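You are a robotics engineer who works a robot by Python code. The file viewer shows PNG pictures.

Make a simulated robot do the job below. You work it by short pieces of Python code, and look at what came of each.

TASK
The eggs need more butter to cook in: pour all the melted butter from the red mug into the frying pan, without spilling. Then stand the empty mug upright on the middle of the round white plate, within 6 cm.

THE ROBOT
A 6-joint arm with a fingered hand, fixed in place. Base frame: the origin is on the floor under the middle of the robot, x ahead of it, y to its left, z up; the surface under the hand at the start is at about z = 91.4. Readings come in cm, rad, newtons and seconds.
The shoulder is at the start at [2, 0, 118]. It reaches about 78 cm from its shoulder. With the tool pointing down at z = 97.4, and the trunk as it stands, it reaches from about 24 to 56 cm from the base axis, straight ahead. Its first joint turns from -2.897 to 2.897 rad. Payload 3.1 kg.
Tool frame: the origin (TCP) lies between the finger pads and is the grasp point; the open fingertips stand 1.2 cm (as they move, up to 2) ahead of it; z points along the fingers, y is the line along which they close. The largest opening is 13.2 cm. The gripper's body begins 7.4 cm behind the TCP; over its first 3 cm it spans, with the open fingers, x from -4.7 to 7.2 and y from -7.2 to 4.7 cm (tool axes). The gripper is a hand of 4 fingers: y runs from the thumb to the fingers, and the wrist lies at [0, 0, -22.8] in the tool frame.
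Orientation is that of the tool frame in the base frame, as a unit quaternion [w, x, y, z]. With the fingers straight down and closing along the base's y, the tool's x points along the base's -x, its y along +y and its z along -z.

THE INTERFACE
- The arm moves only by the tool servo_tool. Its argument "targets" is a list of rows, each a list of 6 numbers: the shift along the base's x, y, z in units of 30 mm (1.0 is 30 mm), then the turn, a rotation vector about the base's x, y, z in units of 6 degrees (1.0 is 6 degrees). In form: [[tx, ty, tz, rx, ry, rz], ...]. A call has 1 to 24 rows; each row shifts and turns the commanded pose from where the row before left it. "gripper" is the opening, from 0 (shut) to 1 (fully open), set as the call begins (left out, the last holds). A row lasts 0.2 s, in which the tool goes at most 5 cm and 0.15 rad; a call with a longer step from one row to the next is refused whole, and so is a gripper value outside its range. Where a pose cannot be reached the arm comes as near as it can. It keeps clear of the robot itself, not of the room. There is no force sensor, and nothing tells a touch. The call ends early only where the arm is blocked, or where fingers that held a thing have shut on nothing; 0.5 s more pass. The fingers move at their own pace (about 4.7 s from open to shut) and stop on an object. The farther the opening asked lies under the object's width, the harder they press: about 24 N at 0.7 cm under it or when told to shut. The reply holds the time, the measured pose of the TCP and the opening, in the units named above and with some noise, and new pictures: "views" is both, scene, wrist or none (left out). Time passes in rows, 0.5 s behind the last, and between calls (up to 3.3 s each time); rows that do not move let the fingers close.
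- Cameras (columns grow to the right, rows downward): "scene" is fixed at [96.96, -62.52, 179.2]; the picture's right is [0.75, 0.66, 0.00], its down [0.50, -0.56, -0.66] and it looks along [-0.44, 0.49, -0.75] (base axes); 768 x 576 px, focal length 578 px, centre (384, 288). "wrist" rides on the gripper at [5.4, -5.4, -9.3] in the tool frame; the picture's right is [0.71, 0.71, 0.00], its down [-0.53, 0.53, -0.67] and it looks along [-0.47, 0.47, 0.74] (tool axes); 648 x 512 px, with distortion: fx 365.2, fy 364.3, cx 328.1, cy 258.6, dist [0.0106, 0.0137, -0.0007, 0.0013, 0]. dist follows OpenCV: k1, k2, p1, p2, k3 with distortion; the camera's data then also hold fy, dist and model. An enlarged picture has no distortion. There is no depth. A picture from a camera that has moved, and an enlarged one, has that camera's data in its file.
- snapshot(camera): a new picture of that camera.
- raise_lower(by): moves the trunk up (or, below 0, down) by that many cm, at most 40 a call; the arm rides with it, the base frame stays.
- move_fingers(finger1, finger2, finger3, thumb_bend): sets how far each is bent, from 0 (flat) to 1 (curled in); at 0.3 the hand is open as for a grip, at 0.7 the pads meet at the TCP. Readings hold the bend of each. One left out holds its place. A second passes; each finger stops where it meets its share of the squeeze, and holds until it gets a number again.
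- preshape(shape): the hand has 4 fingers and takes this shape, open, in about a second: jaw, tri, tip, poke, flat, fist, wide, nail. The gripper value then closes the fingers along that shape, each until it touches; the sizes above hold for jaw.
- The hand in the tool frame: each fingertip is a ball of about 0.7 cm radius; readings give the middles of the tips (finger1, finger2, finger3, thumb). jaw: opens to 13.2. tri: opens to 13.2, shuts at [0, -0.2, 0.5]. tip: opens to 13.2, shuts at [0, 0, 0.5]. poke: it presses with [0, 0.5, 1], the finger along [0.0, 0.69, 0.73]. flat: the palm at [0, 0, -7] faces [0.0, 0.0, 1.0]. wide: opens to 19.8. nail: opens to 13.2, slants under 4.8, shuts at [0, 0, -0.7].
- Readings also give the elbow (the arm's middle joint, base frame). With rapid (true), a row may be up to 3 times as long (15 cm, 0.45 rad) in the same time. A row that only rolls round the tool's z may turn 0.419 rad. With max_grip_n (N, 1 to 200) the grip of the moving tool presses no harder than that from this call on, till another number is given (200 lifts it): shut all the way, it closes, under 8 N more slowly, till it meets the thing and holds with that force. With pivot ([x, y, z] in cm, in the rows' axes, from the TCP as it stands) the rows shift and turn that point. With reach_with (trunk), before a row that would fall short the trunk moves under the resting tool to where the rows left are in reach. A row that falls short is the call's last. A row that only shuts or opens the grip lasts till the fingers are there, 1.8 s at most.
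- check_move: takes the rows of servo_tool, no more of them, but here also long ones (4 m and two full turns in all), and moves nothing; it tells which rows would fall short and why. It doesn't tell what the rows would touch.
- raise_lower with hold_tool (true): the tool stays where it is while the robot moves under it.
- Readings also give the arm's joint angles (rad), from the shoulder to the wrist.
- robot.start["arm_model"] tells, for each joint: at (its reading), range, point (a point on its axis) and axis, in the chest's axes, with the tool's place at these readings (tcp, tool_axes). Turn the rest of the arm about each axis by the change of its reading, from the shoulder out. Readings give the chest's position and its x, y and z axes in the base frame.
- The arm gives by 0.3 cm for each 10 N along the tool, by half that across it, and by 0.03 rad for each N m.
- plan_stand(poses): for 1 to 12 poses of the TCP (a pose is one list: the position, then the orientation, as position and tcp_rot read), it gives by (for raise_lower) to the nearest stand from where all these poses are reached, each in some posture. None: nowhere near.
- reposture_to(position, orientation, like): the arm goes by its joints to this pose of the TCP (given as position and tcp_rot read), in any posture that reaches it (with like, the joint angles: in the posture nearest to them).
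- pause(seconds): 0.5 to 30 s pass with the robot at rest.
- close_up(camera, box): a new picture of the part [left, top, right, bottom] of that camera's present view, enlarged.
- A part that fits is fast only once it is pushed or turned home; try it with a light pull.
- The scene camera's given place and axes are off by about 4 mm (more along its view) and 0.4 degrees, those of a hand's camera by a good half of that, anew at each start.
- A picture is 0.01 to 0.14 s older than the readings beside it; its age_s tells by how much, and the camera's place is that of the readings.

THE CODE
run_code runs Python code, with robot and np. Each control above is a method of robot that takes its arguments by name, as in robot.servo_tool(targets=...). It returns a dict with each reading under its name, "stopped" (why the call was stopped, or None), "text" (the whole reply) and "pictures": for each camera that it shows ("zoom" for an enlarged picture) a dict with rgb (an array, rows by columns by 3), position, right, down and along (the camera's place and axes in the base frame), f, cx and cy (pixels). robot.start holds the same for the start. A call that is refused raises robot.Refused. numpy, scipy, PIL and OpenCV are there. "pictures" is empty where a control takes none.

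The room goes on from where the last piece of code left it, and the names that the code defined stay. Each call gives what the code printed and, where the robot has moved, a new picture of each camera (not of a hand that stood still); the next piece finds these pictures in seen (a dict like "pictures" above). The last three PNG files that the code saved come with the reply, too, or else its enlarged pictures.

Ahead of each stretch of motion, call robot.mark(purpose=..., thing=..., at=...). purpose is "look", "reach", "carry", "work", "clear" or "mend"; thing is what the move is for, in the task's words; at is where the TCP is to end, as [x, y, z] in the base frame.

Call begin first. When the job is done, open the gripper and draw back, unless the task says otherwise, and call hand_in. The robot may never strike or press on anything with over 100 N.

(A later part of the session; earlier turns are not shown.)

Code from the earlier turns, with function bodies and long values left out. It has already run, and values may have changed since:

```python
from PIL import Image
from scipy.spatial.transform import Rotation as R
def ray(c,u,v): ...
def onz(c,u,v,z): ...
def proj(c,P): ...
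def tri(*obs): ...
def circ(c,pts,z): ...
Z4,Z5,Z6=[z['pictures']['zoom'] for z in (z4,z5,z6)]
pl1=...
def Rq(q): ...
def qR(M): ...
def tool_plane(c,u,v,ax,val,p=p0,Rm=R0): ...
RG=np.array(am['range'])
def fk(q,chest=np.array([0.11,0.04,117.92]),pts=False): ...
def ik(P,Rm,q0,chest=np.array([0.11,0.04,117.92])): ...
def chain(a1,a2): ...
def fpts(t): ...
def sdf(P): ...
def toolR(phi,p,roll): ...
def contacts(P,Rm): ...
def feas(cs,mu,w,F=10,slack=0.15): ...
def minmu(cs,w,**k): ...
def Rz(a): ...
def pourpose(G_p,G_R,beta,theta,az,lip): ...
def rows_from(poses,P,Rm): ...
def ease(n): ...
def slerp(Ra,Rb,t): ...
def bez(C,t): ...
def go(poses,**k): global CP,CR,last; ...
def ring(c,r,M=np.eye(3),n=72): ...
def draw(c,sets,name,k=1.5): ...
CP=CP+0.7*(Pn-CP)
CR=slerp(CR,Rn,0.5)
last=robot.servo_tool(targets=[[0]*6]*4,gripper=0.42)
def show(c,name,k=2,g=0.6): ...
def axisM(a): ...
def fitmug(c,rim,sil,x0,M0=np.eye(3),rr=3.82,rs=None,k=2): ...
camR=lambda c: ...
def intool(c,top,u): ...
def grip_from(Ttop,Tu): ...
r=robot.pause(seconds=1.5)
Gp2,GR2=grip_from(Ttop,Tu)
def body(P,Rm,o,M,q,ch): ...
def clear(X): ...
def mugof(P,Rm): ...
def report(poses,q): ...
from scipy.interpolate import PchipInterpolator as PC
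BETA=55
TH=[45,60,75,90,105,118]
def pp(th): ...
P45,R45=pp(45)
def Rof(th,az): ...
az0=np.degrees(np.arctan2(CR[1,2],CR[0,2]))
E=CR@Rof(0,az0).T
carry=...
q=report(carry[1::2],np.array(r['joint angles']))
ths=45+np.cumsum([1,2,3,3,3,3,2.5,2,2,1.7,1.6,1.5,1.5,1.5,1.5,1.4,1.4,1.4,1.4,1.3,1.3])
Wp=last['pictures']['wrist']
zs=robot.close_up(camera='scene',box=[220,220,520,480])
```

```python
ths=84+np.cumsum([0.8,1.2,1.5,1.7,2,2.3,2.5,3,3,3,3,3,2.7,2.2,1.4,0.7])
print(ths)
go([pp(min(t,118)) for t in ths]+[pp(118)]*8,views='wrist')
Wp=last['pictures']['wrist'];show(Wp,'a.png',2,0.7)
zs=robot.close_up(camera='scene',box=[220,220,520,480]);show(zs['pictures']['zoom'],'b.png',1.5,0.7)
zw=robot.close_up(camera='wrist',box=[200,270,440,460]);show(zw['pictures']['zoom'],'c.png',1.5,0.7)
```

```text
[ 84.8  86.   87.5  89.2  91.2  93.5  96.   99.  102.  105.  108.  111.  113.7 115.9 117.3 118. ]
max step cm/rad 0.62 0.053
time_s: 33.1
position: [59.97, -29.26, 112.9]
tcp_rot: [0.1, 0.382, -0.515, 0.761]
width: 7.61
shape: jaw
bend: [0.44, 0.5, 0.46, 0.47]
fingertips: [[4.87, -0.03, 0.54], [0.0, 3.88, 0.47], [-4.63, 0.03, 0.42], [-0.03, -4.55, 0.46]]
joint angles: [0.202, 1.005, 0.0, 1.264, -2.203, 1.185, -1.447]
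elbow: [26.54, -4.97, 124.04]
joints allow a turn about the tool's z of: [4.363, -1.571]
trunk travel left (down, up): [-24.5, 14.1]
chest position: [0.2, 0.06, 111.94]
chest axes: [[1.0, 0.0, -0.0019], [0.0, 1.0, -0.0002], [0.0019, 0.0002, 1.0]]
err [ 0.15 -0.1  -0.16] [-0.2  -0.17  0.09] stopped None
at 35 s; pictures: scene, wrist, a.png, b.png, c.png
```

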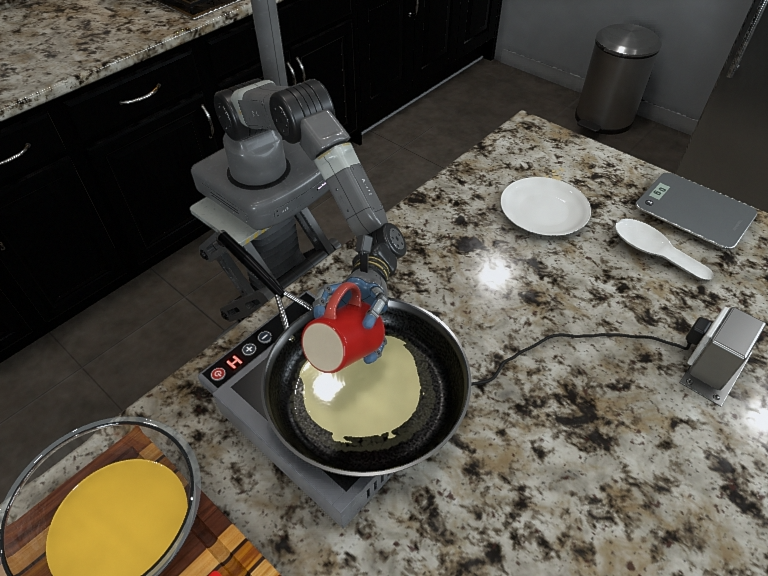

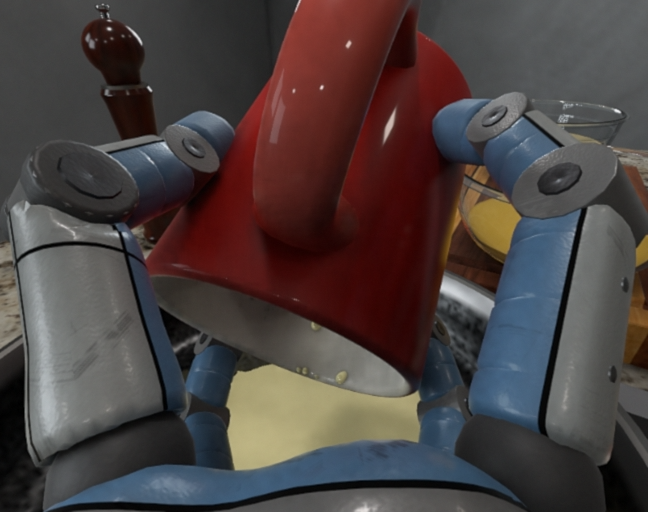

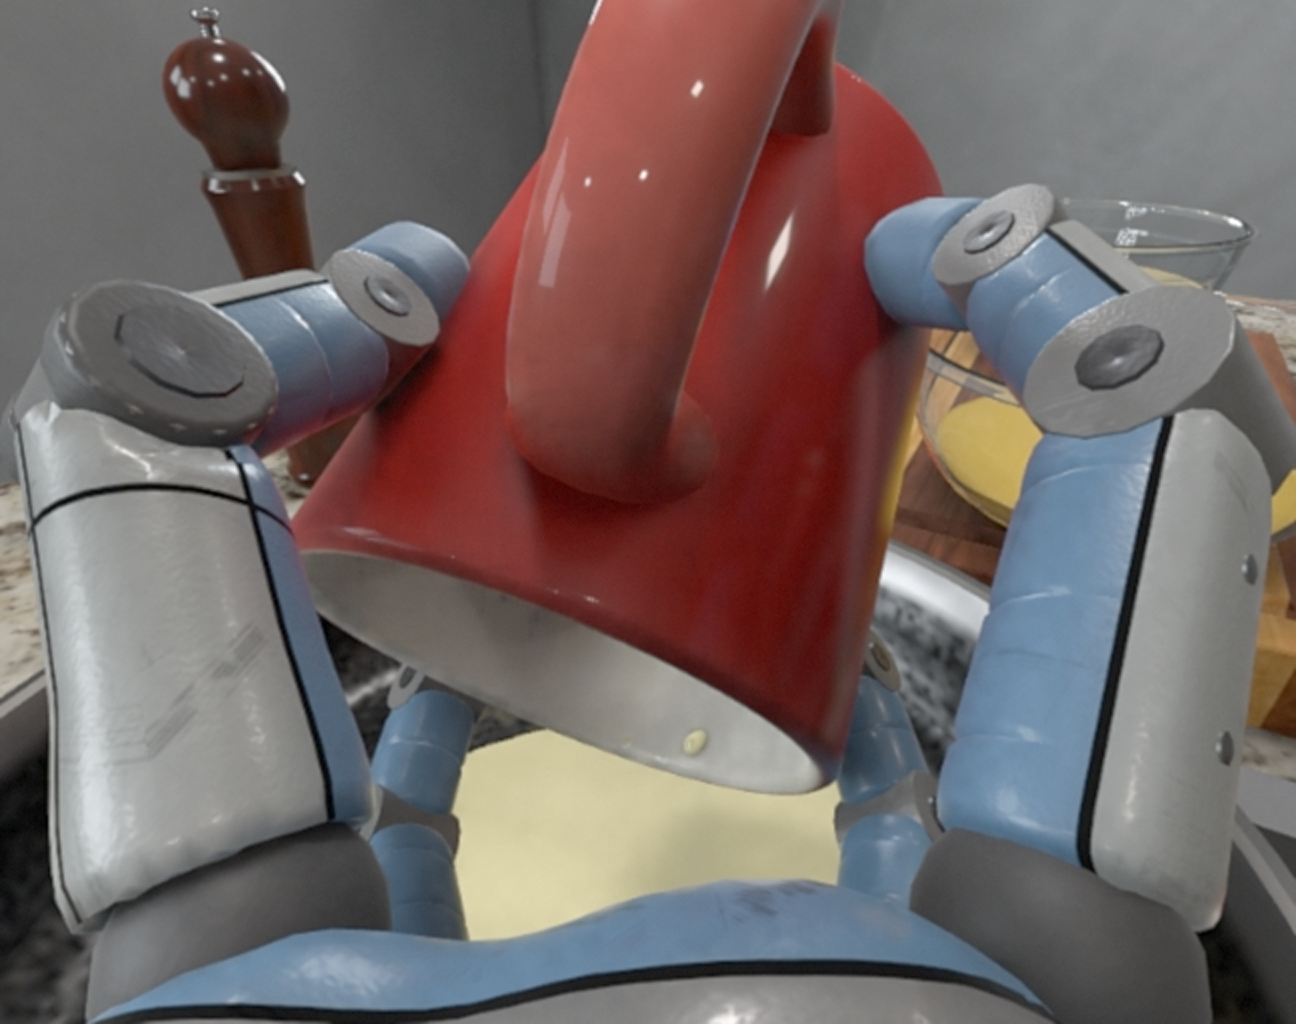

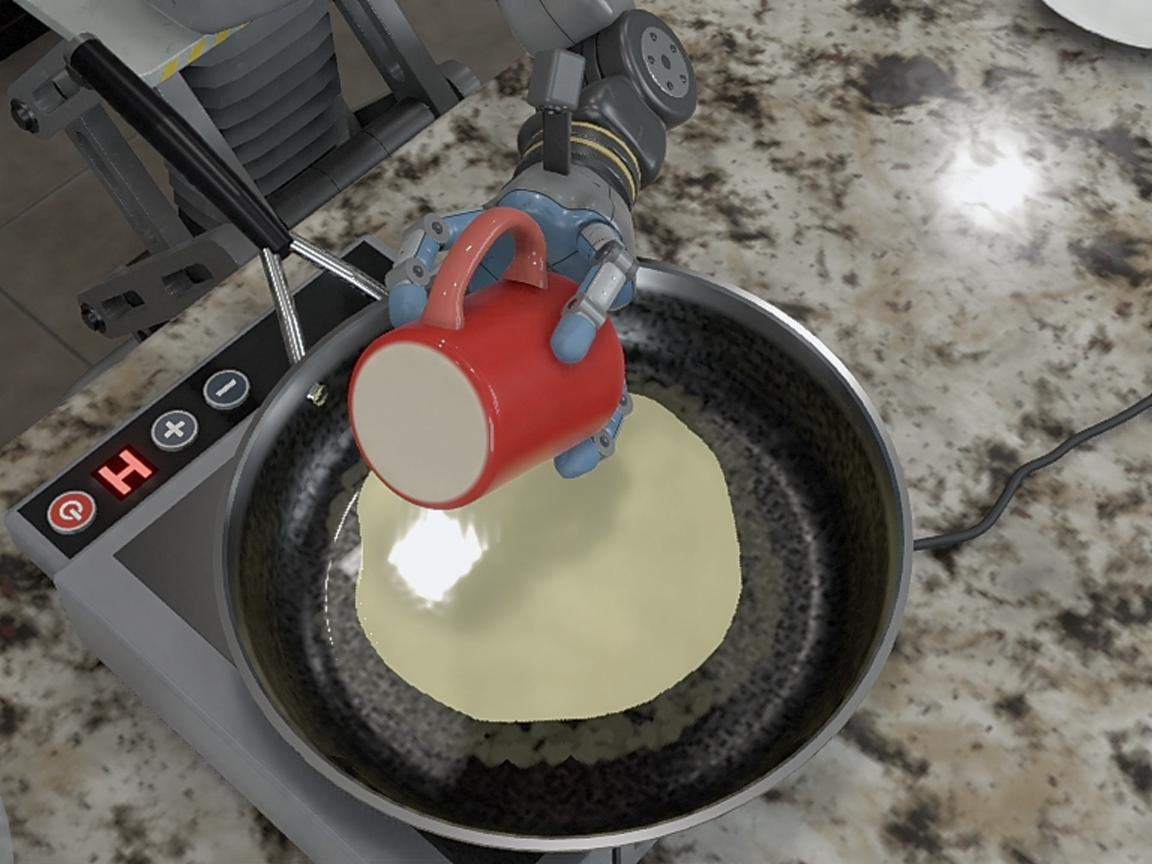

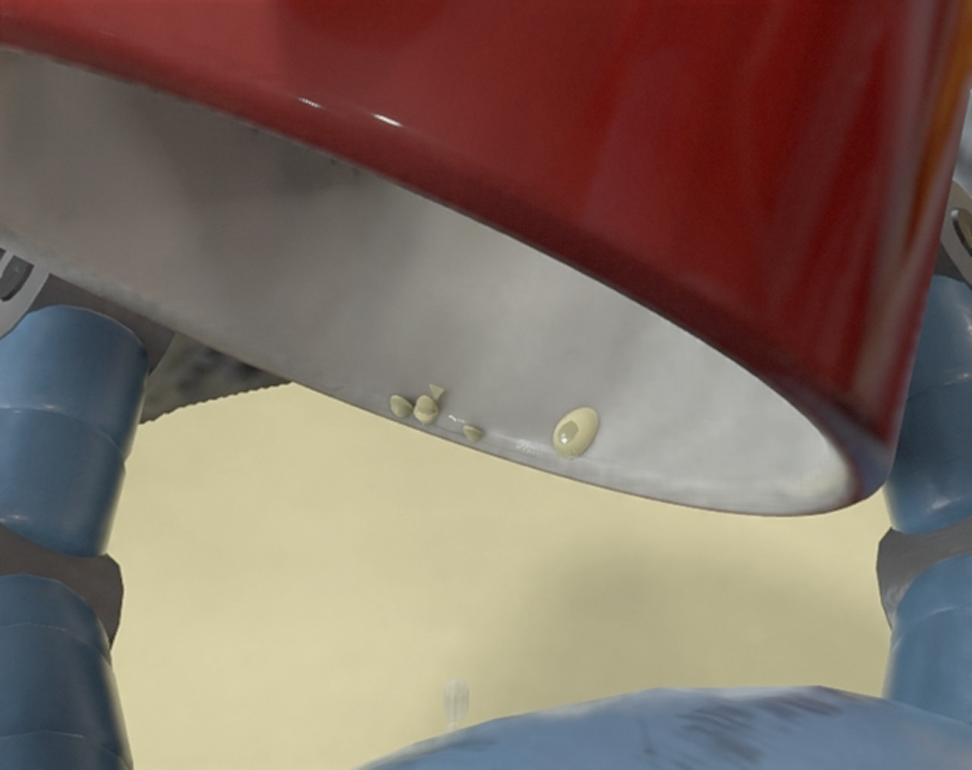

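```python
r=robot.pause(seconds=2);print(r['time_s'],r['position'])
zw=robot.close_up(camera='wrist',box=[200,270,440,460]);show(zw['pictures']['zoom'],'c.png',1.5,0.7)
b=robot.snapshot(camera='wrist')['pictures']['wrist'];show(b,'a.png')
```

```text
37.1 [59.97, -29.26, 112.9]
at 37 s; pictures: scene, wrist, c.png, a.png
```

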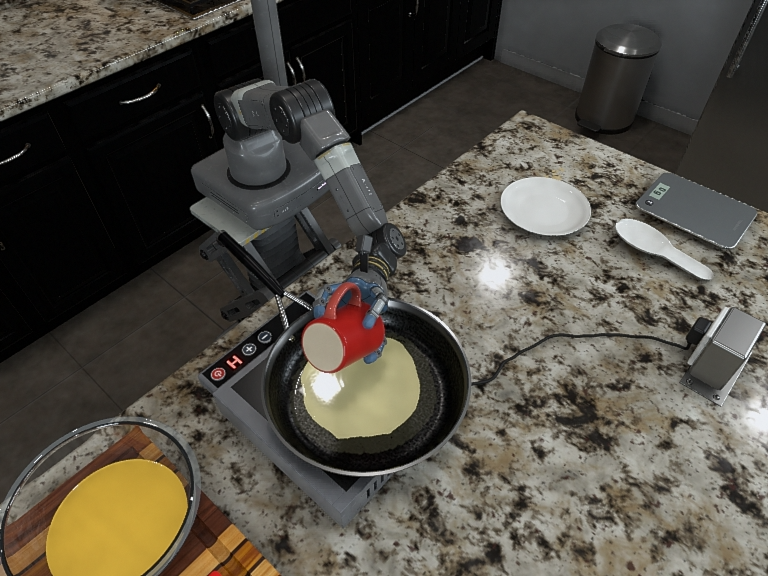

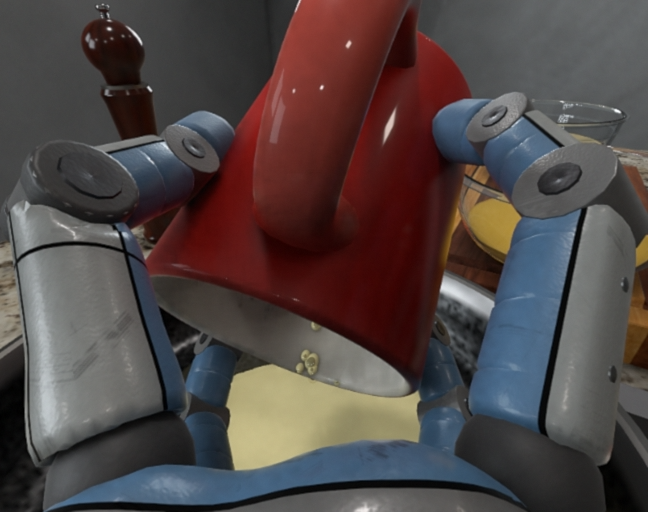

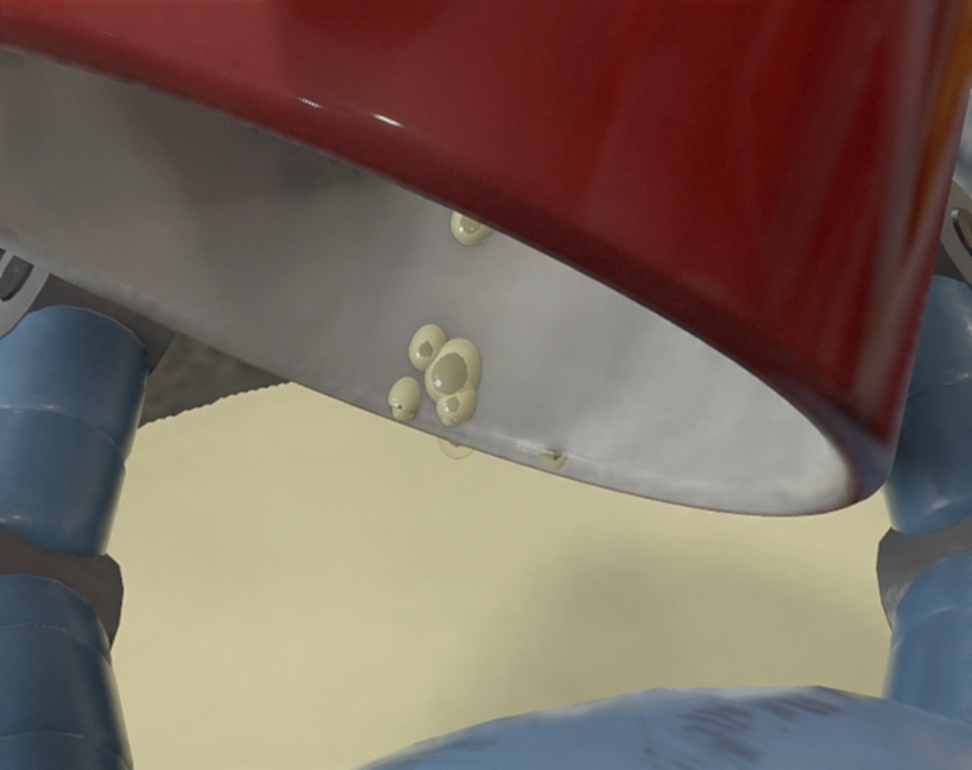

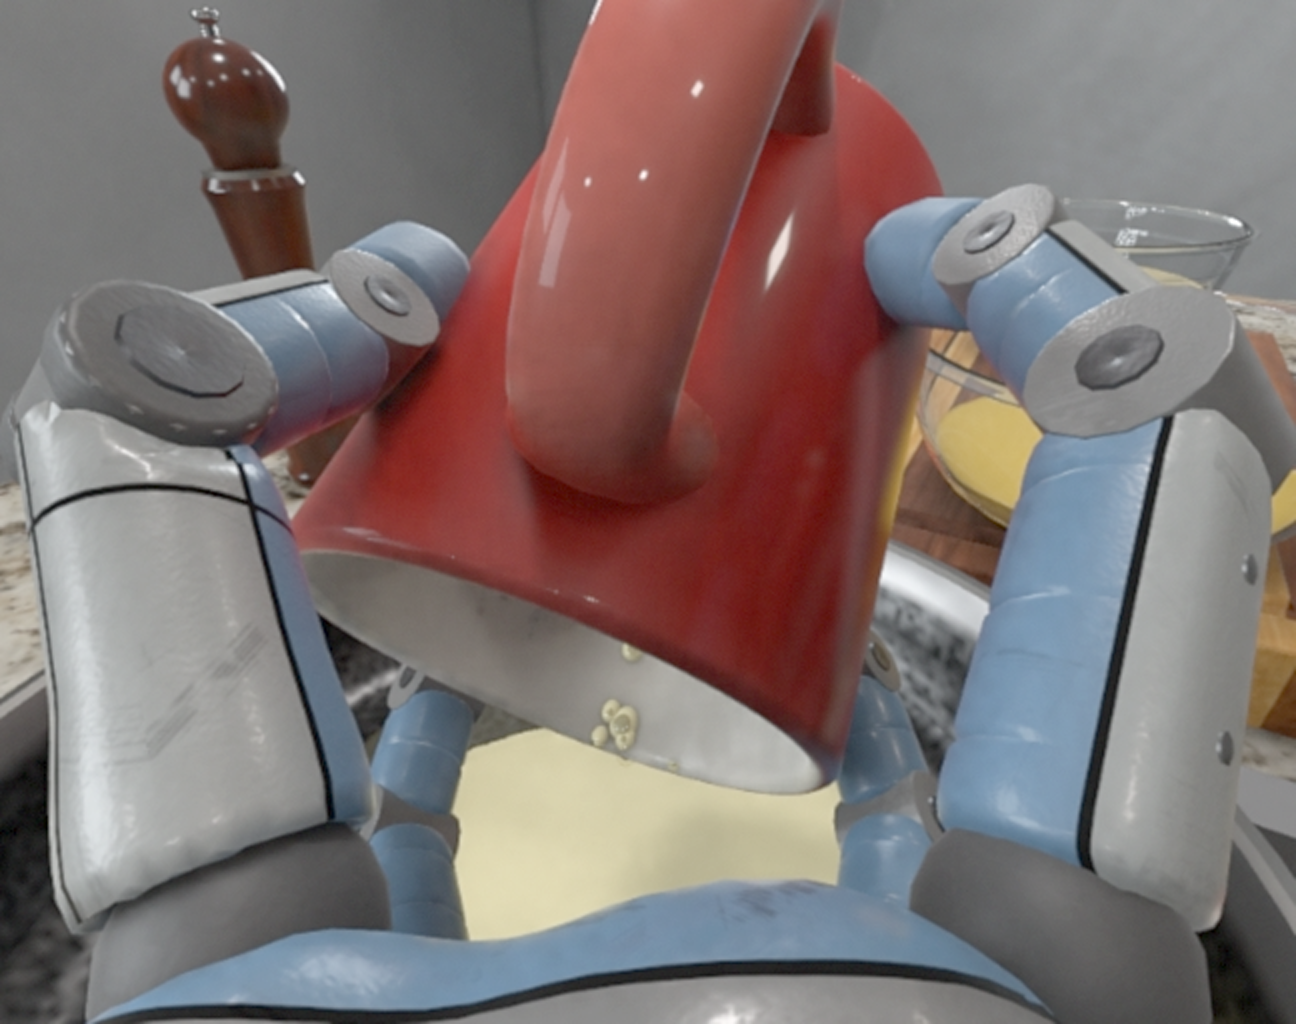

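```python
ims=[]
for i in range(3):
    r=robot.pause(seconds=1.5)
    zw=robot.close_up(camera='wrist',box=[240,300,400,427]);ims.append(zw['pictures']['zoom']['rgb']);print(r['time_s'])
Image.fromarray(np.clip((np.hstack(ims)/255.)**0.7*255,0,255).astype(np.uint8)).save('a.png')
```

```text
38.6
40.1
41.6
at 42 s; pictures: scene, wrist, a.png
```

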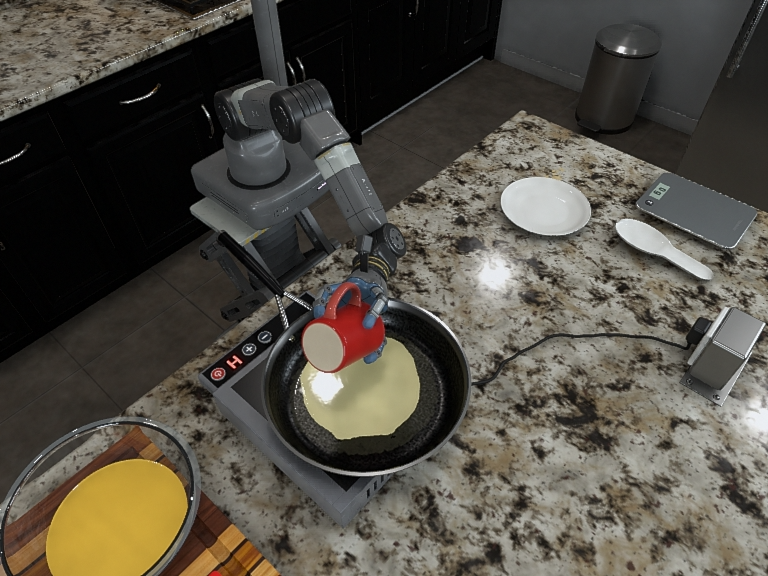

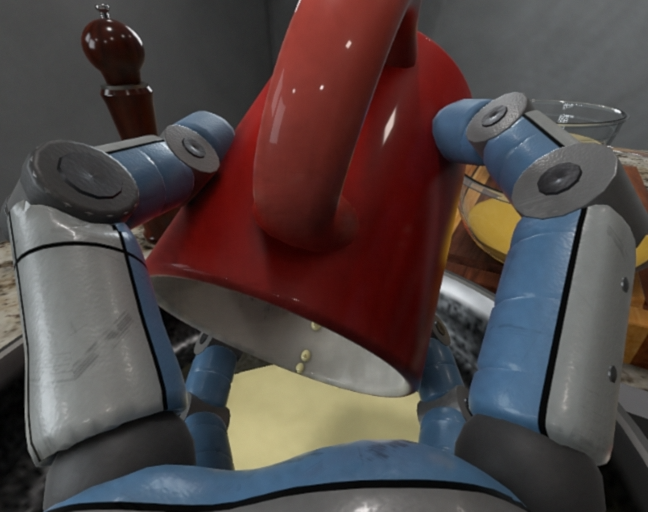

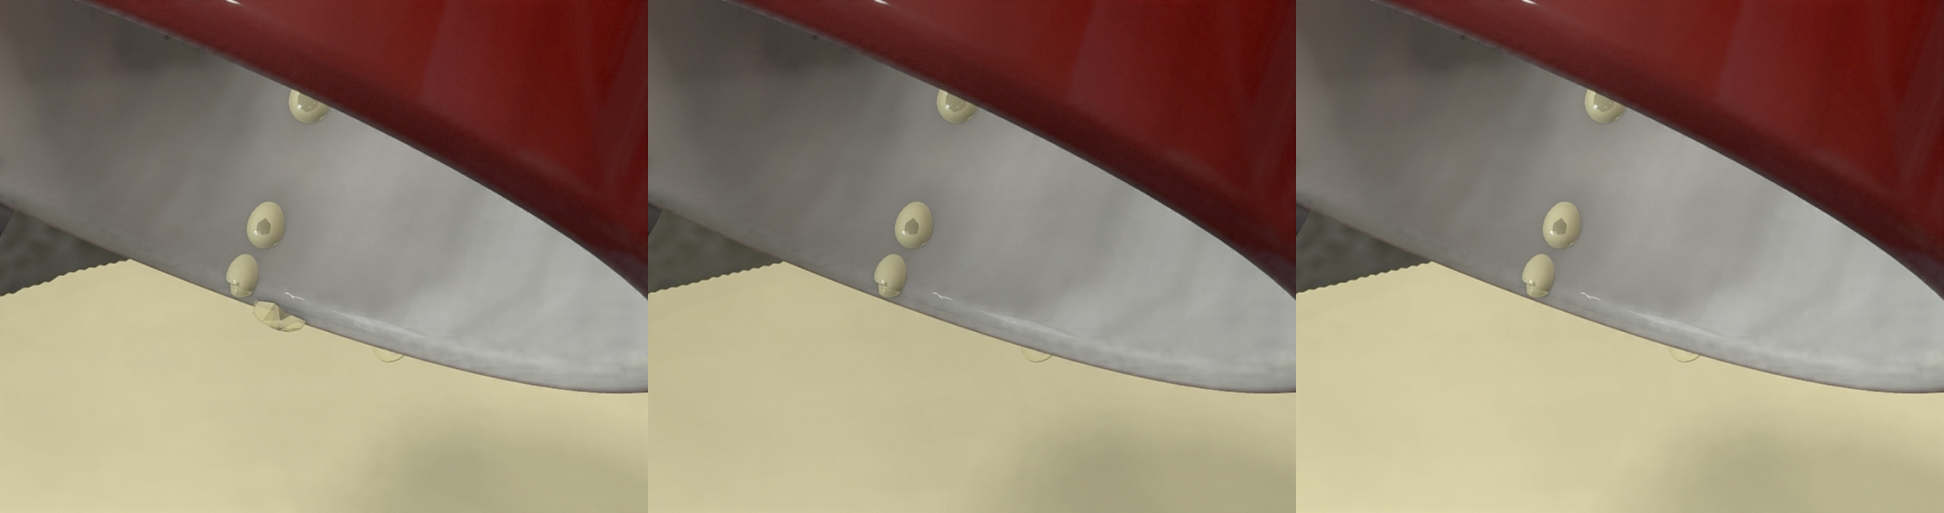

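```python
rimD=[(303,552),(350,553),(420,567),(500,592),(600,631),(700,682),(780,734),(825,780),(780,793),(700,780),(600,745),(500,704),(400,657),(330,613)]
silD=[(303,503),(355,431),(475,262),(530,180),(847,735),(870,630),(900,490),(929,350)]
Pn=np.array(r['position']);Rn=Rq(r['tcp_rot']);o,M=mugof(Pn,Rn)
top,u,rs,fun=fitmug(b,rimD,silD,np.r_[o+9.4*M[:,2],0,0],M0=M);print(rs,np.abs(fun).max())
Tt3,Tu3=intool(b,top,u);Gp3,GR3=grip_from(Tt3,Tu3);print(Tt3,Tu3,Gp3,np.degrees(np.arcsin(-GR3[2,2])))
PLATE=np.array([57.45,36.7,92.0]);AZP=33.5
def placepose(short,lean,h):
    M=Rz(AZP)@R.from_rotvec([0,-np.radians(lean),0]).as_matrix()
    o=PLATE+Rz(AZP)@[-short,0,h+0.47]
    return o+M@Gp3,M@GR3
Pp,Rp=placepose(1.0,1.0,0);print(Pp)
Ph=Pp+Rz(AZP)@[-0.9,0,3.0]
# way back upright, above the pan
Pu=np.array([57.3,-27.0,112.0]);Ru=Rof(35,-36)
ths=118+(35-118)*ease(17)
Tq=[35,55,75,95,118];Pf=PC(Tq,[Pu,[58.6,-29.5,111.2],[59.6,-30.5,110.8],[60,-30.4,111.2],pp(118)[0]]);Af=PC(Tq,[-36,-46,-53,-57,-61])
back=[(Pf(t),Rof(t,float(Af(t)))) for t in ths]
q=report(back[1::2],np.array(r['joint angles']))
E=Rp@Rof(0,AZP).T
toplate=[(bez([Pu,[56,-14,117],[55.5,31,117],Ph],t),slerp(np.eye(3),E,t)@Rof(35*(1-t)**3,-36+(AZP+36)*(1-(1-t)**1.4))) for t in 0.6*ease(24)+0.4*np.arange(1,25)/24]
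print();q=report(toplate[1::2]+[(Pp,Rp)],q)
for ps,P_,R_ in ((back,CP,CR),(toplate,Pu,Ru)):
    a_=np.array(rows_from(ps,P_,R_));print(np.linalg.norm(a_[:,:3],axis=1)*3,np.radians(np.linalg.norm(a_[:,3:],axis=1)*6))
print(robot.check_move(targets=rows_from(back[2::2]+toplate[1::2]+[(Pp,Rp)],CP,CR))['text'])
```

```text
3.9169535048493453 3.261827941519817
[-1.78 -0.32 -3.31] [-0.48 -0.   -0.88] [0.03 0.31 5.64] 61.25539435855249
[56.39 36.37 98.11]
tilt 115 P [ 59.9 -29.4 112.7] lip [ 59.8 -27.5 107.9] [ 0.21  0.98  1.28 -2.17  1.13 -1.44] 0.0 {'mug': 8.3, 'hand': 2.7, 'arm': 3.9}
tilt 107 P [ 60.  -30.  111.9] lip [ 59.8 -27.4 107.4] [ 0.22  0.92  1.31 -2.09  0.99 -1.45] 0.0 {'mug': 7.8, 'hand': 4.0, 'arm': 5.1}
tilt  95 P [ 60.  -30.4 111.2] lip [ 59.6 -27.  107.4] [ 0.25  0.84  1.31 -1.9   0.78 -1.55] 0.0 {'mug': 7.4, 'hand': 5.8, 'arm': 7.8}
tilt  80 P [ 59.7 -30.5 110.8] lip [ 59.1 -26.2 108. ] [ 0.29  0.78  1.24 -1.46  0.59 -1.9 ] 0.0 {'mug': 6.6, 'hand': 6.6, 'arm': 11.6}
tilt  65 P [ 59.2 -30.2 110.9] lip [ 58.4 -25.4 109.3] [ 0.35  0.77  1.09 -0.79  0.6  -2.47] 0.0 {'mug': 5.5, 'hand': 6.6, 'arm': 15.7}
tilt  52 P [ 58.4 -29.2 111.3] lip [ 57.8 -24.2 110.8] [ 0.39  0.81  0.88 -0.35  0.81 -2.78] 0.0 {'mug': 5.1, 'hand': 7.0, 'arm': 18.1}
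tilt  42 P [ 57.8 -28.  111.7] lip [ 57.5 -22.9 112.1] [ 0.41  0.89  0.66 -0.17  1.05 -2.8 ] 0.0 {'mug': 5.2, 'hand': 7.4, 'arm': 20.0}
tilt  36 P [ 57.4 -27.1 112. ] lip [ 57.4 -22.1 112.9] [ 0.42  0.95  0.5  -0.11  1.2  -2.75] 0.0 {'mug': 5.4, 'hand': 7.4, 'arm': 20.3}

tilt  30 P [ 57.1 -25.1 112.6] lip [ 57.5 -20.2 114.1] [ 0.4   0.97  0.41 -0.07  1.31 -2.66] 0.0 {'mug': 6.0, 'hand': 7.0, 'arm': 20.7}
tilt  25 P [ 56.9 -21.7 113.4] lip [ 57.7 -17.  115.4] [ 0.36  0.9   0.5  -0.03  1.32 -2.51] 0.0 {'mug': 5.2, 'hand': 6.7, 'arm': 22.7}
tilt  18 P [ 56.6 -16.6 114.2] lip [ 57.9 -12.2 116.7] [ 0.29  0.77  0.71 -0.01  1.26 -2.3 ] 0.0 {'mug': 3.2, 'hand': 7.7, 'arm': 25.7}
tilt  12 P [ 56.4  -9.7 114.8] lip [ 58.   -5.7 117.7] [ 0.18  0.64  0.92  0.01  1.17 -2.07] 0.0 {'mug': 4.6, 'hand': 8.7, 'arm': 27.5}
tilt   7 P [ 56.1  -1.4 114.9] lip [ 57.8   2.2 118.2] [ 0.03  0.55  1.07  0.01  1.09 -1.87] 0.0 {'mug': 8.5, 'hand': 12.1, 'arm': 29.6}
tilt   4 P [ 55.9   7.5 114.4] lip [ 57.1  11.1 117.9] [-0.14  0.54  1.12 -0.    1.02 -1.71] 0.0 {'mug': 16.3, 'hand': 17.8, 'arm': 32.5}
tilt   1 P [ 55.8  16.1 113.1] lip [ 56.   19.7 116.8] [-0.3   0.59  1.09 -0.02  0.97 -1.61] 0.0 {'mug': 15.6, 'hand': 18.3, 'arm': 35.7}
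tilt   1 P [ 55.7  23.5 111.1] lip [ 52.   22.8 114.8] [-0.42  0.7   0.98 -0.02  0.96 -1.55] 0.0 {'mug': 13.6, 'hand': 16.2, 'arm': 34.4}
tilt   1 P [ 55.6  29.2 108.5] lip [ 53.1  26.1 112.2] [-0.51  0.84  0.84 -0.02  0.95 -1.54] 0.0 {'mug': 11.0, 'hand': 13.6, 'arm': 31.7}
tilt   1 P [ 55.6  32.9 105.8] lip [ 53.2  29.7 109.4] [-0.56  0.96  0.72 -0.01  0.95 -1.55] 0.0 {'mug': 8.2, 'hand': 10.8, 'arm': 28.9}
tilt   1 P [ 55.6  35.  103.1] lip [ 53.3  31.7 106.8] [-0.58  1.04  0.65 -0.01  0.93 -1.56] 0.0 {'mug': 5.6, 'hand': 8.2, 'arm': 26.3}
tilt   2 P [ 55.6  35.9 101.1] lip [ 53.4  32.5 104.7] [-0.59  1.09  0.63 -0.    0.9  -1.57] 0.0 {'mug': 3.5, 'hand': 6.2, 'arm': 24.2}
tilt   2 P [56.4 36.4 98.1] lip [ 54.1  33.  101.7] [-0.59  1.2   0.53 -0.    0.89 -1.57] 0.0 {'mug': 0.5, 'hand': 3.2, 'arm': 21.2}
[0.11 0.3  0.46 0.54 0.51 0.34 0.22 0.23 0.22 0.45 0.63 0.65 0.74 0.73 0.61 0.4  0.14] [0.01 0.04 0.06 0.08 0.1  0.11 0.12 0.13 0.13 0.13 0.12 0.11 0.1  0.09 0.07 0.05 0.02]
[0.85 1.17 1.54 1.95 2.38 2.83 3.26 3.66 4.   4.26 4.43 4.49 4.43 4.27 4.02 3.69 3.31 2.92 2.52 2.15 1.82 1.52 1.24 0.97] [0.04 0.05 0.06 0.07 0.08 0.08 0.08 0.07 0.05 0.04 0.04 0.04 0.04 0.04 0.04 0.04 0.04 0.04 0.03 0.03 0.02 0.02 0.01 0.  ]
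every row is in reach
fingertips at the last pose, as now bent (base frame): [[53.1, 34.1, 95.3], [54.5, 39.7, 97.7], [60.1, 38.7, 100.0], [59.2, 32.7, 97.7]]
at 42 s; pictures: scene, wrist
```

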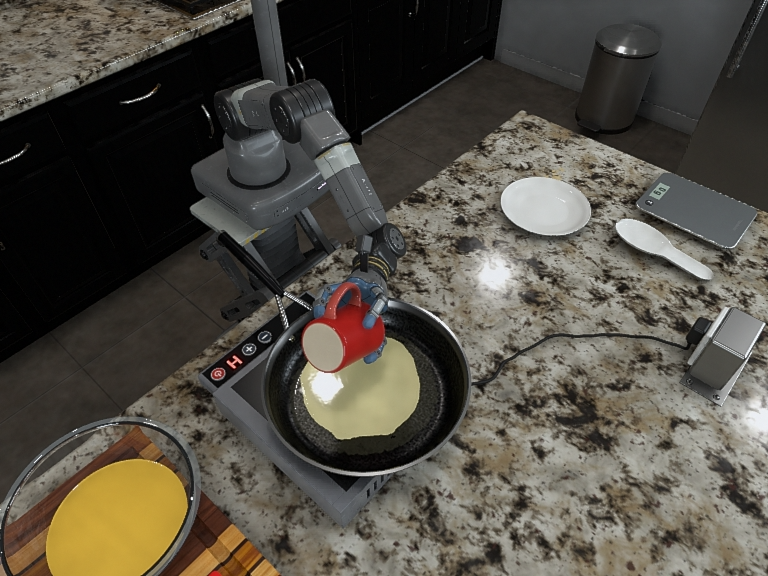

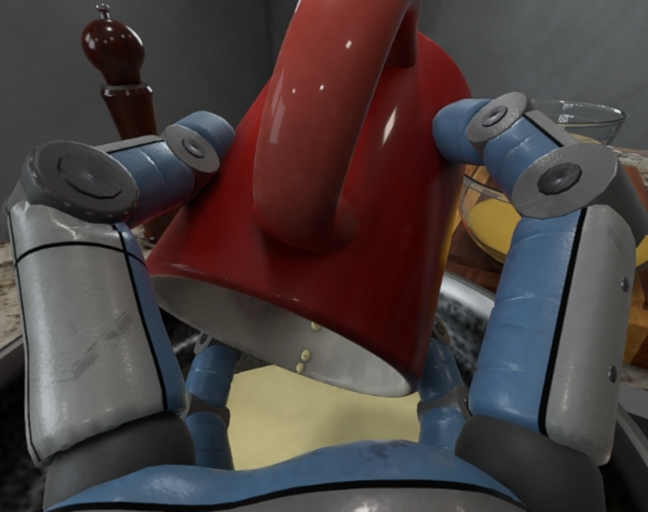

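```python
robot.mark(purpose='work',thing='red mug',at=Pu.round(1).tolist())
r=go(back)
if r['stopped'] is None:
    robot.mark(purpose='carry',thing='empty mug to the round white plate',at=Pp.round(1).tolist())
    r=go(toplate)
b=robot.snapshot(camera='wrist')['pictures']['wrist'];show(b,'a.png')
zs=robot.close_up(camera='scene',box=[480,140,620,245]);ZS=zs['pictures']['zoom'];show(ZS,'b.png',1.5,0.9)
```

```text
max step cm/rad 0.74 0.131
time_s: 45.5
position: [57.3, -27.22, 112.03]
tcp_rot: [0.131, -0.361, 0.9, -0.208]
width: 7.6
shape: jaw
bend: [0.44, 0.5, 0.46, 0.47]
fingertips: [[4.87, -0.03, 0.54], [0.0, 3.88, 0.47], [-4.65, -0.03, 0.48], [-0.03, -4.55, 0.46]]
joint angles: [0.421, 0.974, 0.0, 0.442, -0.103, 1.239, -2.744]
elbow: [24.36, -10.25, 124.54]
joints allow a turn about the tool's z of: [5.76, -0.175]
trunk travel left (down, up): [-24.5, 14.1]
chest position: [0.19, 0.03, 111.95]
chest axes: [[1.0, 0.0, -0.0018], [0.0, 1.0, 0.0001], [0.0018, -0.0001, 1.0]]
err [ 0.   -0.22  0.03] [0.09 0.23 0.17] stopped None
max step cm/rad 4.49 0.081
time_s: 51.0
position: [55.64, 35.9, 101.18]
tcp_rot: [0.243, -0.28, 0.926, 0.073]
width: 7.59
shape: jaw
bend: [0.44, 0.5, 0.46, 0.47]
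fingertips: [[4.87, -0.03, 0.54], [0.0, 3.88, 0.47], [-4.65, -0.03, 0.48], [-0.03, -4.55, 0.46]]
joint angles: [-0.59, 1.079, 0.0, 0.649, -0.005, 0.897, -1.566]
elbow: [23.42, 14.8, 122.15]
joints allow a turn about the tool's z of: [4.538, -1.396]
trunk travel left (down, up): [-24.5, 14.1]
chest position: [0.15, 0.19, 112.01]
chest axes: [[1.0, 0.0, -0.0017], [0.0, 1.0, -0.0018], [0.0017, 0.0018, 1.0]]
err [0.   0.03 0.07] [-0.09  0.36 -0.17] stopped None
at 51 s; pictures: scene, wrist, a.png, b.png
```

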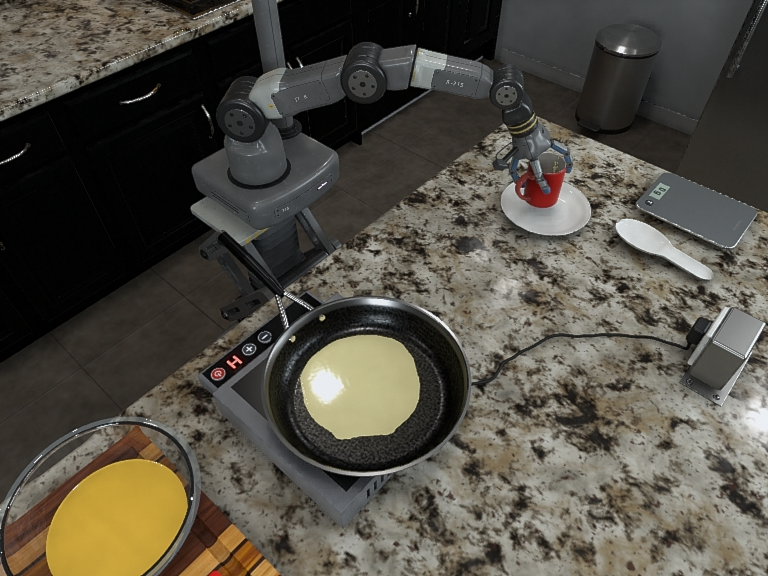

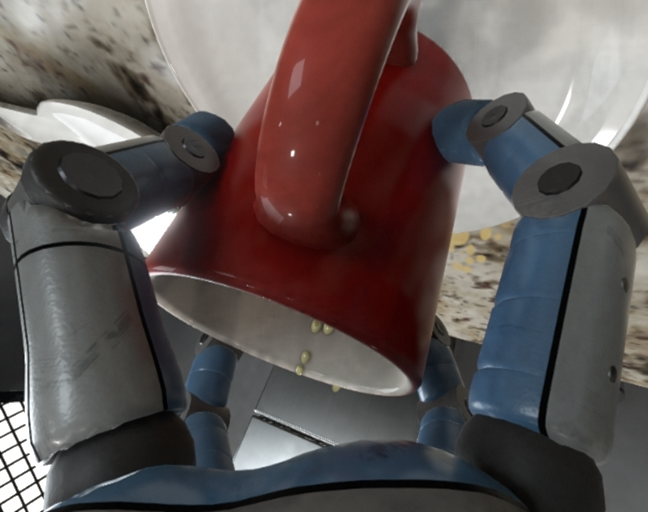

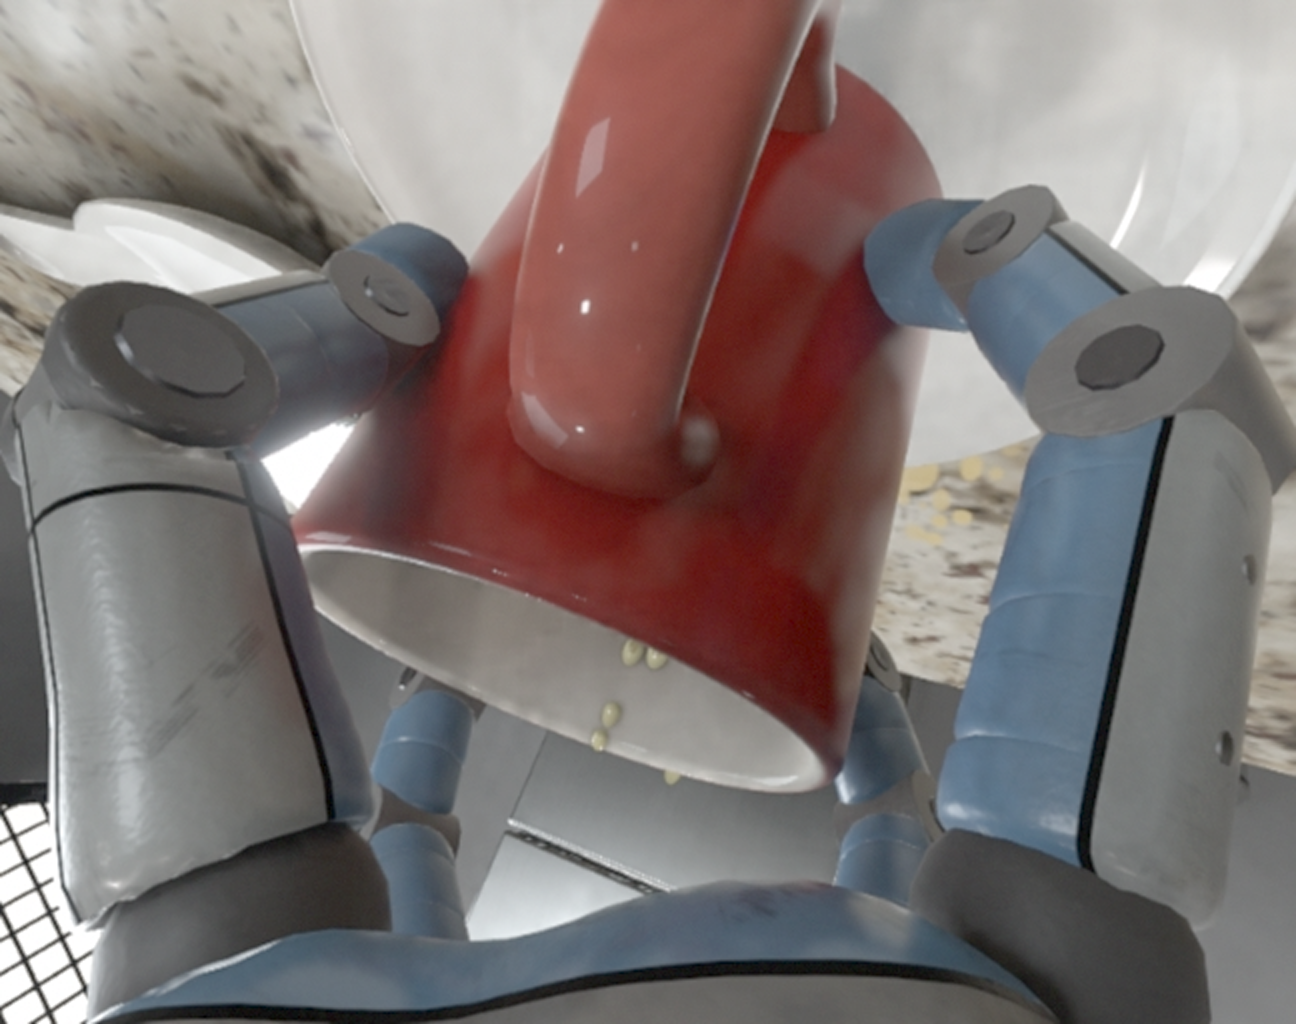

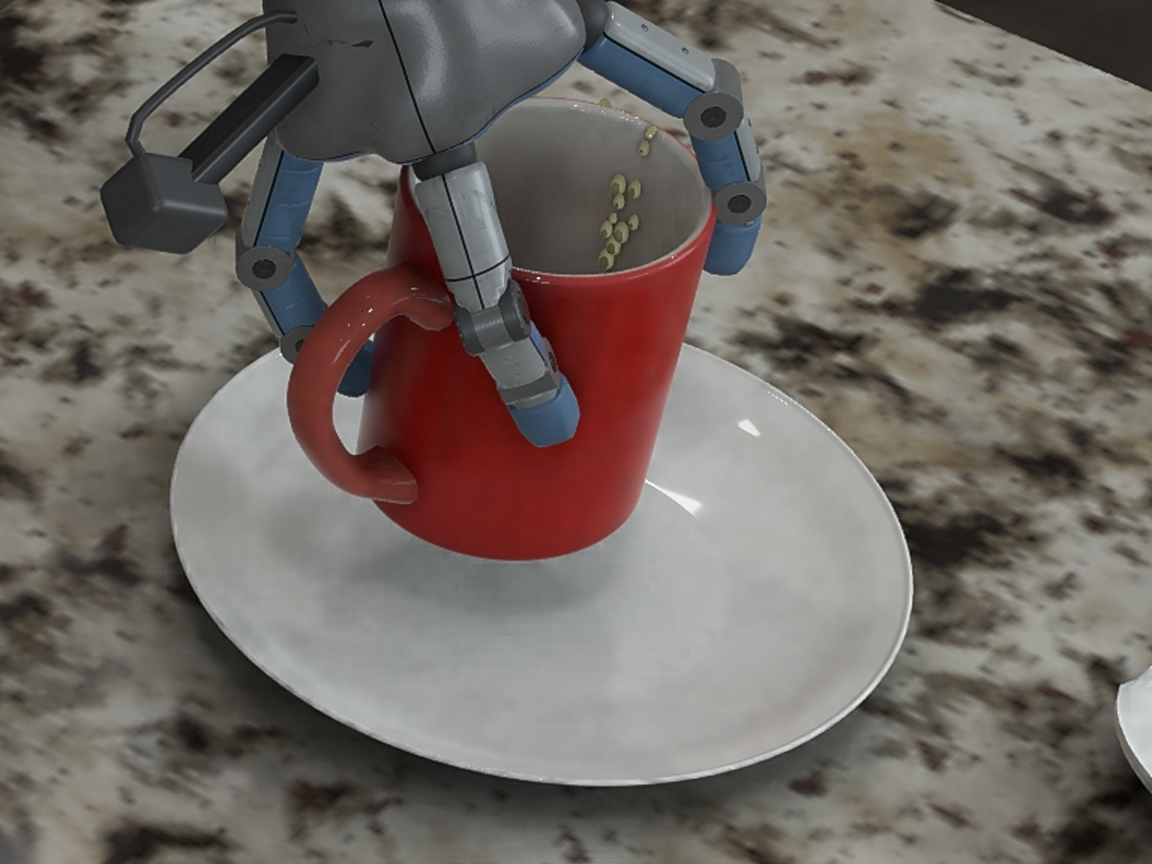

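```python
plw=np.array([(291,3),(305,65),(335,135),(385,215),(910,467),(970,455),(1030,437),(1235,300),(1270,250),(1294,203)])/2
for z in (93,93.3,93.6,93.9): print(z,circ(b,plw,z),circ(Z4,pl1,z))
rimE=[(303,548),(350,548),(420,561),(500,585),(600,624),(700,674),(780,728),(825,776),(780,791),(700,778),(600,745),(500,704),(400,657),(330,615)]
silE=[(303,500),(355,428),(475,258),(545,155),(847,735),(870,630),(900,490),(927,350)]
Pn=np.array(r['position']);Rn=Rq(r['tcp_rot']);o,M=mugof(Pn,Rn)
top,u,rs,fun=fitmug(b,rimE,silE,np.r_[o+9.4*M[:,2],0,0],M0=M);print(top,Rz(-AZP)@u*57.3,rs,np.abs(fun).max(),'bottom',top-9.87*u)
print(intool(b,top,u))
rimS=np.array([(540,98),(600,105),(660,130),(695,165),(710,205),(695,240),(650,266),(580,277),(520,270)])/1.5
botS=np.array([(385,513),(420,539),(470,556),(520,561),(570,554),(610,536),(635,508)])/1.5
for z in (104,104.5,105): print('rim',z,circ(ZS,rimS,z))
for z in (94.6,95,95.4,95.8): print('bot',z,circ(ZS,botS,z))
flat=[(225,275),(260,222),(340,203),(420,221),(468,250),(482,300),(450,352),(380,368),(290,350),(240,315)]
for z in (91.7,92,92.3): print('flat',z,circ(Z4,flat,z))
tips=np.array(r['fingertips'])@Rn.T+Pn
draw(ZS,[(tips,(255,255,0)),(ring(top,3.82),(0,255,0))],'a.png')
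```

```text
93 (array([57.34, 36.74, 10.58]), np.float64(0.13)) (array([57.61, 37.34, 10.07]), np.float64(0.11))
93.3 (array([57.2 , 36.51, 10.35]), np.float64(0.13)) (array([57.75, 37.  , 10.04]), np.float64(0.11))
93.6 (array([57.05, 36.28, 10.11]), np.float64(0.13)) (array([57.88, 36.65, 10.  ]), np.float64(0.11))
93.9 (array([56.91, 36.04,  9.88]), np.float64(0.12)) (array([58.02, 36.3 ,  9.97]), np.float64(0.11))
[ 55.59  35.5  104.92] [-1.1  -0.1  57.29] 3.9311965928160895 3.290448209861583 bottom [55.74 35.62 95.05]
(array([-1.77, -0.34, -3.29]), array([-0.47, -0.01, -0.88]))
rim 104 (array([55.8 , 36.98,  3.87]), np.float64(0.07))
rim 104.5 (array([56.07, 36.32,  3.84]), np.float64(0.07))
rim 105 (array([56.34, 35.65,  3.82]), np.float64(0.07))
bot 94.6 (array([56.05, 37.1 ,  3.87]), np.float64(0.05))
bot 95 (array([56.24, 36.63,  3.85]), np.float64(0.04))
bot 95.4 (array([56.43, 36.16,  3.83]), np.float64(0.04))
bot 95.8 (array([56.63, 35.69,  3.81]), np.float64(0.04))
flat 91.7 (array([57.71, 37.44,  5.31]), np.float64(0.27))
flat 92 (array([57.84, 37.1 ,  5.29]), np.float64(0.27))
flat 92.3 (array([57.98, 36.75,  5.27]), np.float64(0.27))
at 51 s; pictures: a.png
```

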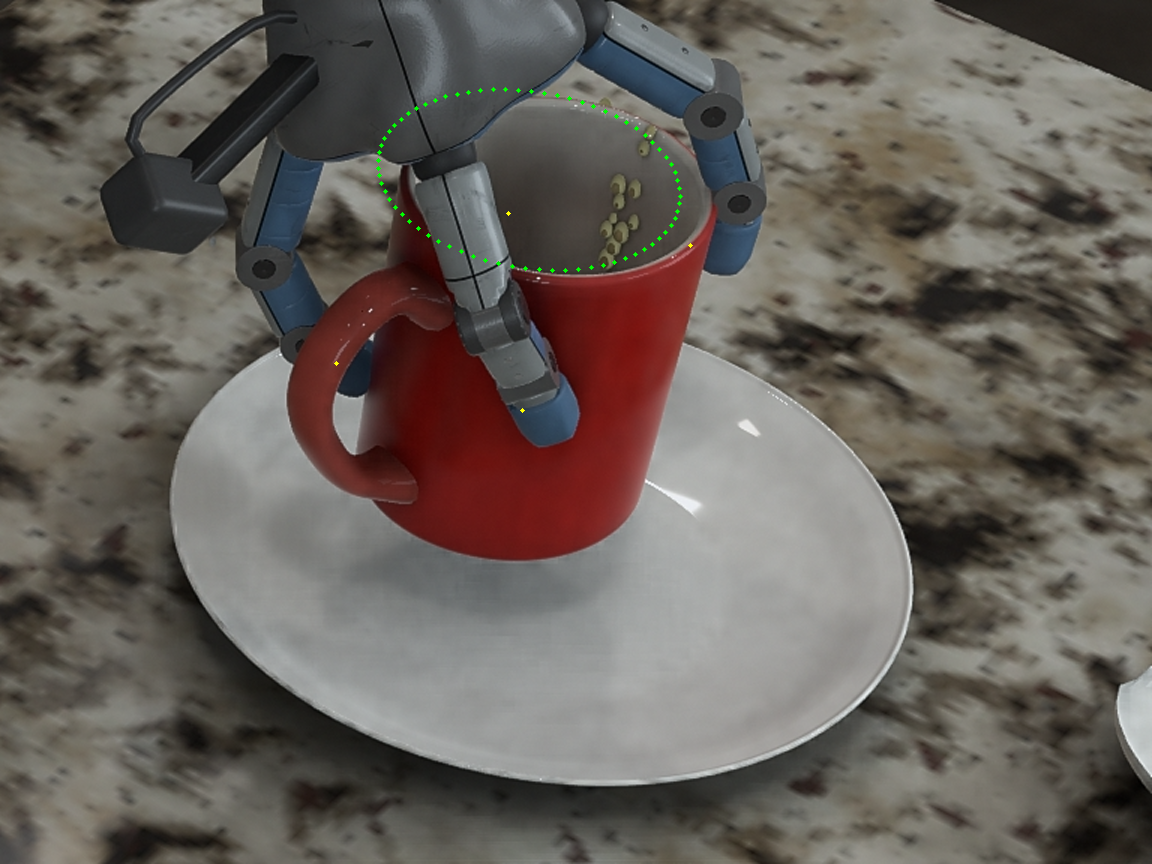

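```python
Pp=CP+[0.9,0.5,-3.05]
robot.mark(purpose='carry',thing='empty mug to the round white plate',at=Pp.round(1).tolist())
C=[CP,CP+[0.9,0.5,-1.5],Pp]
r=go([(bez(C,t),CR) for t in (0.08,0.25,0.47,0.67,0.81,0.9,0.96,1)])
b2=robot.snapshot(camera='wrist')['pictures']['wrist'];show(b2,'a.png')
zs=robot.close_up(camera='scene',box=[480,140,620,245]);ZS=zs['pictures']['zoom'];show(ZS,'b.png',1.5,0.9)
```

```text
max step cm/rad 0.73 0.0
time_s: 53.1
position: [56.65, 36.45, 98.09]
tcp_rot: [0.243, -0.279, 0.926, 0.072]
width: 7.59
shape: jaw
bend: [0.45, 0.5, 0.46, 0.47]
fingertips: [[4.87, -0.03, 0.54], [0.0, 3.88, 0.47], [-4.65, -0.03, 0.48], [-0.03, -4.55, 0.46]]
joint angles: [-0.588, 1.232, 0.0, 0.457, -0.003, 0.935, -1.567]
elbow: [24.48, 15.1, 118.09]
joints allow a turn about the tool's z of: [4.538, -1.396]
trunk travel left (down, up): [-24.5, 14.1]
chest position: [0.13, 0.18, 112.01]
chest axes: [[1.0, 0.0, -0.0015], [0.0, 1.0, -0.0017], [0.0015, 0.0017, 1.0]]
err [0.11 0.08 0.03] [-0.17  0.34 -0.31] stopped None
at 53 s; pictures: scene, wrist, a.png, b.png
```

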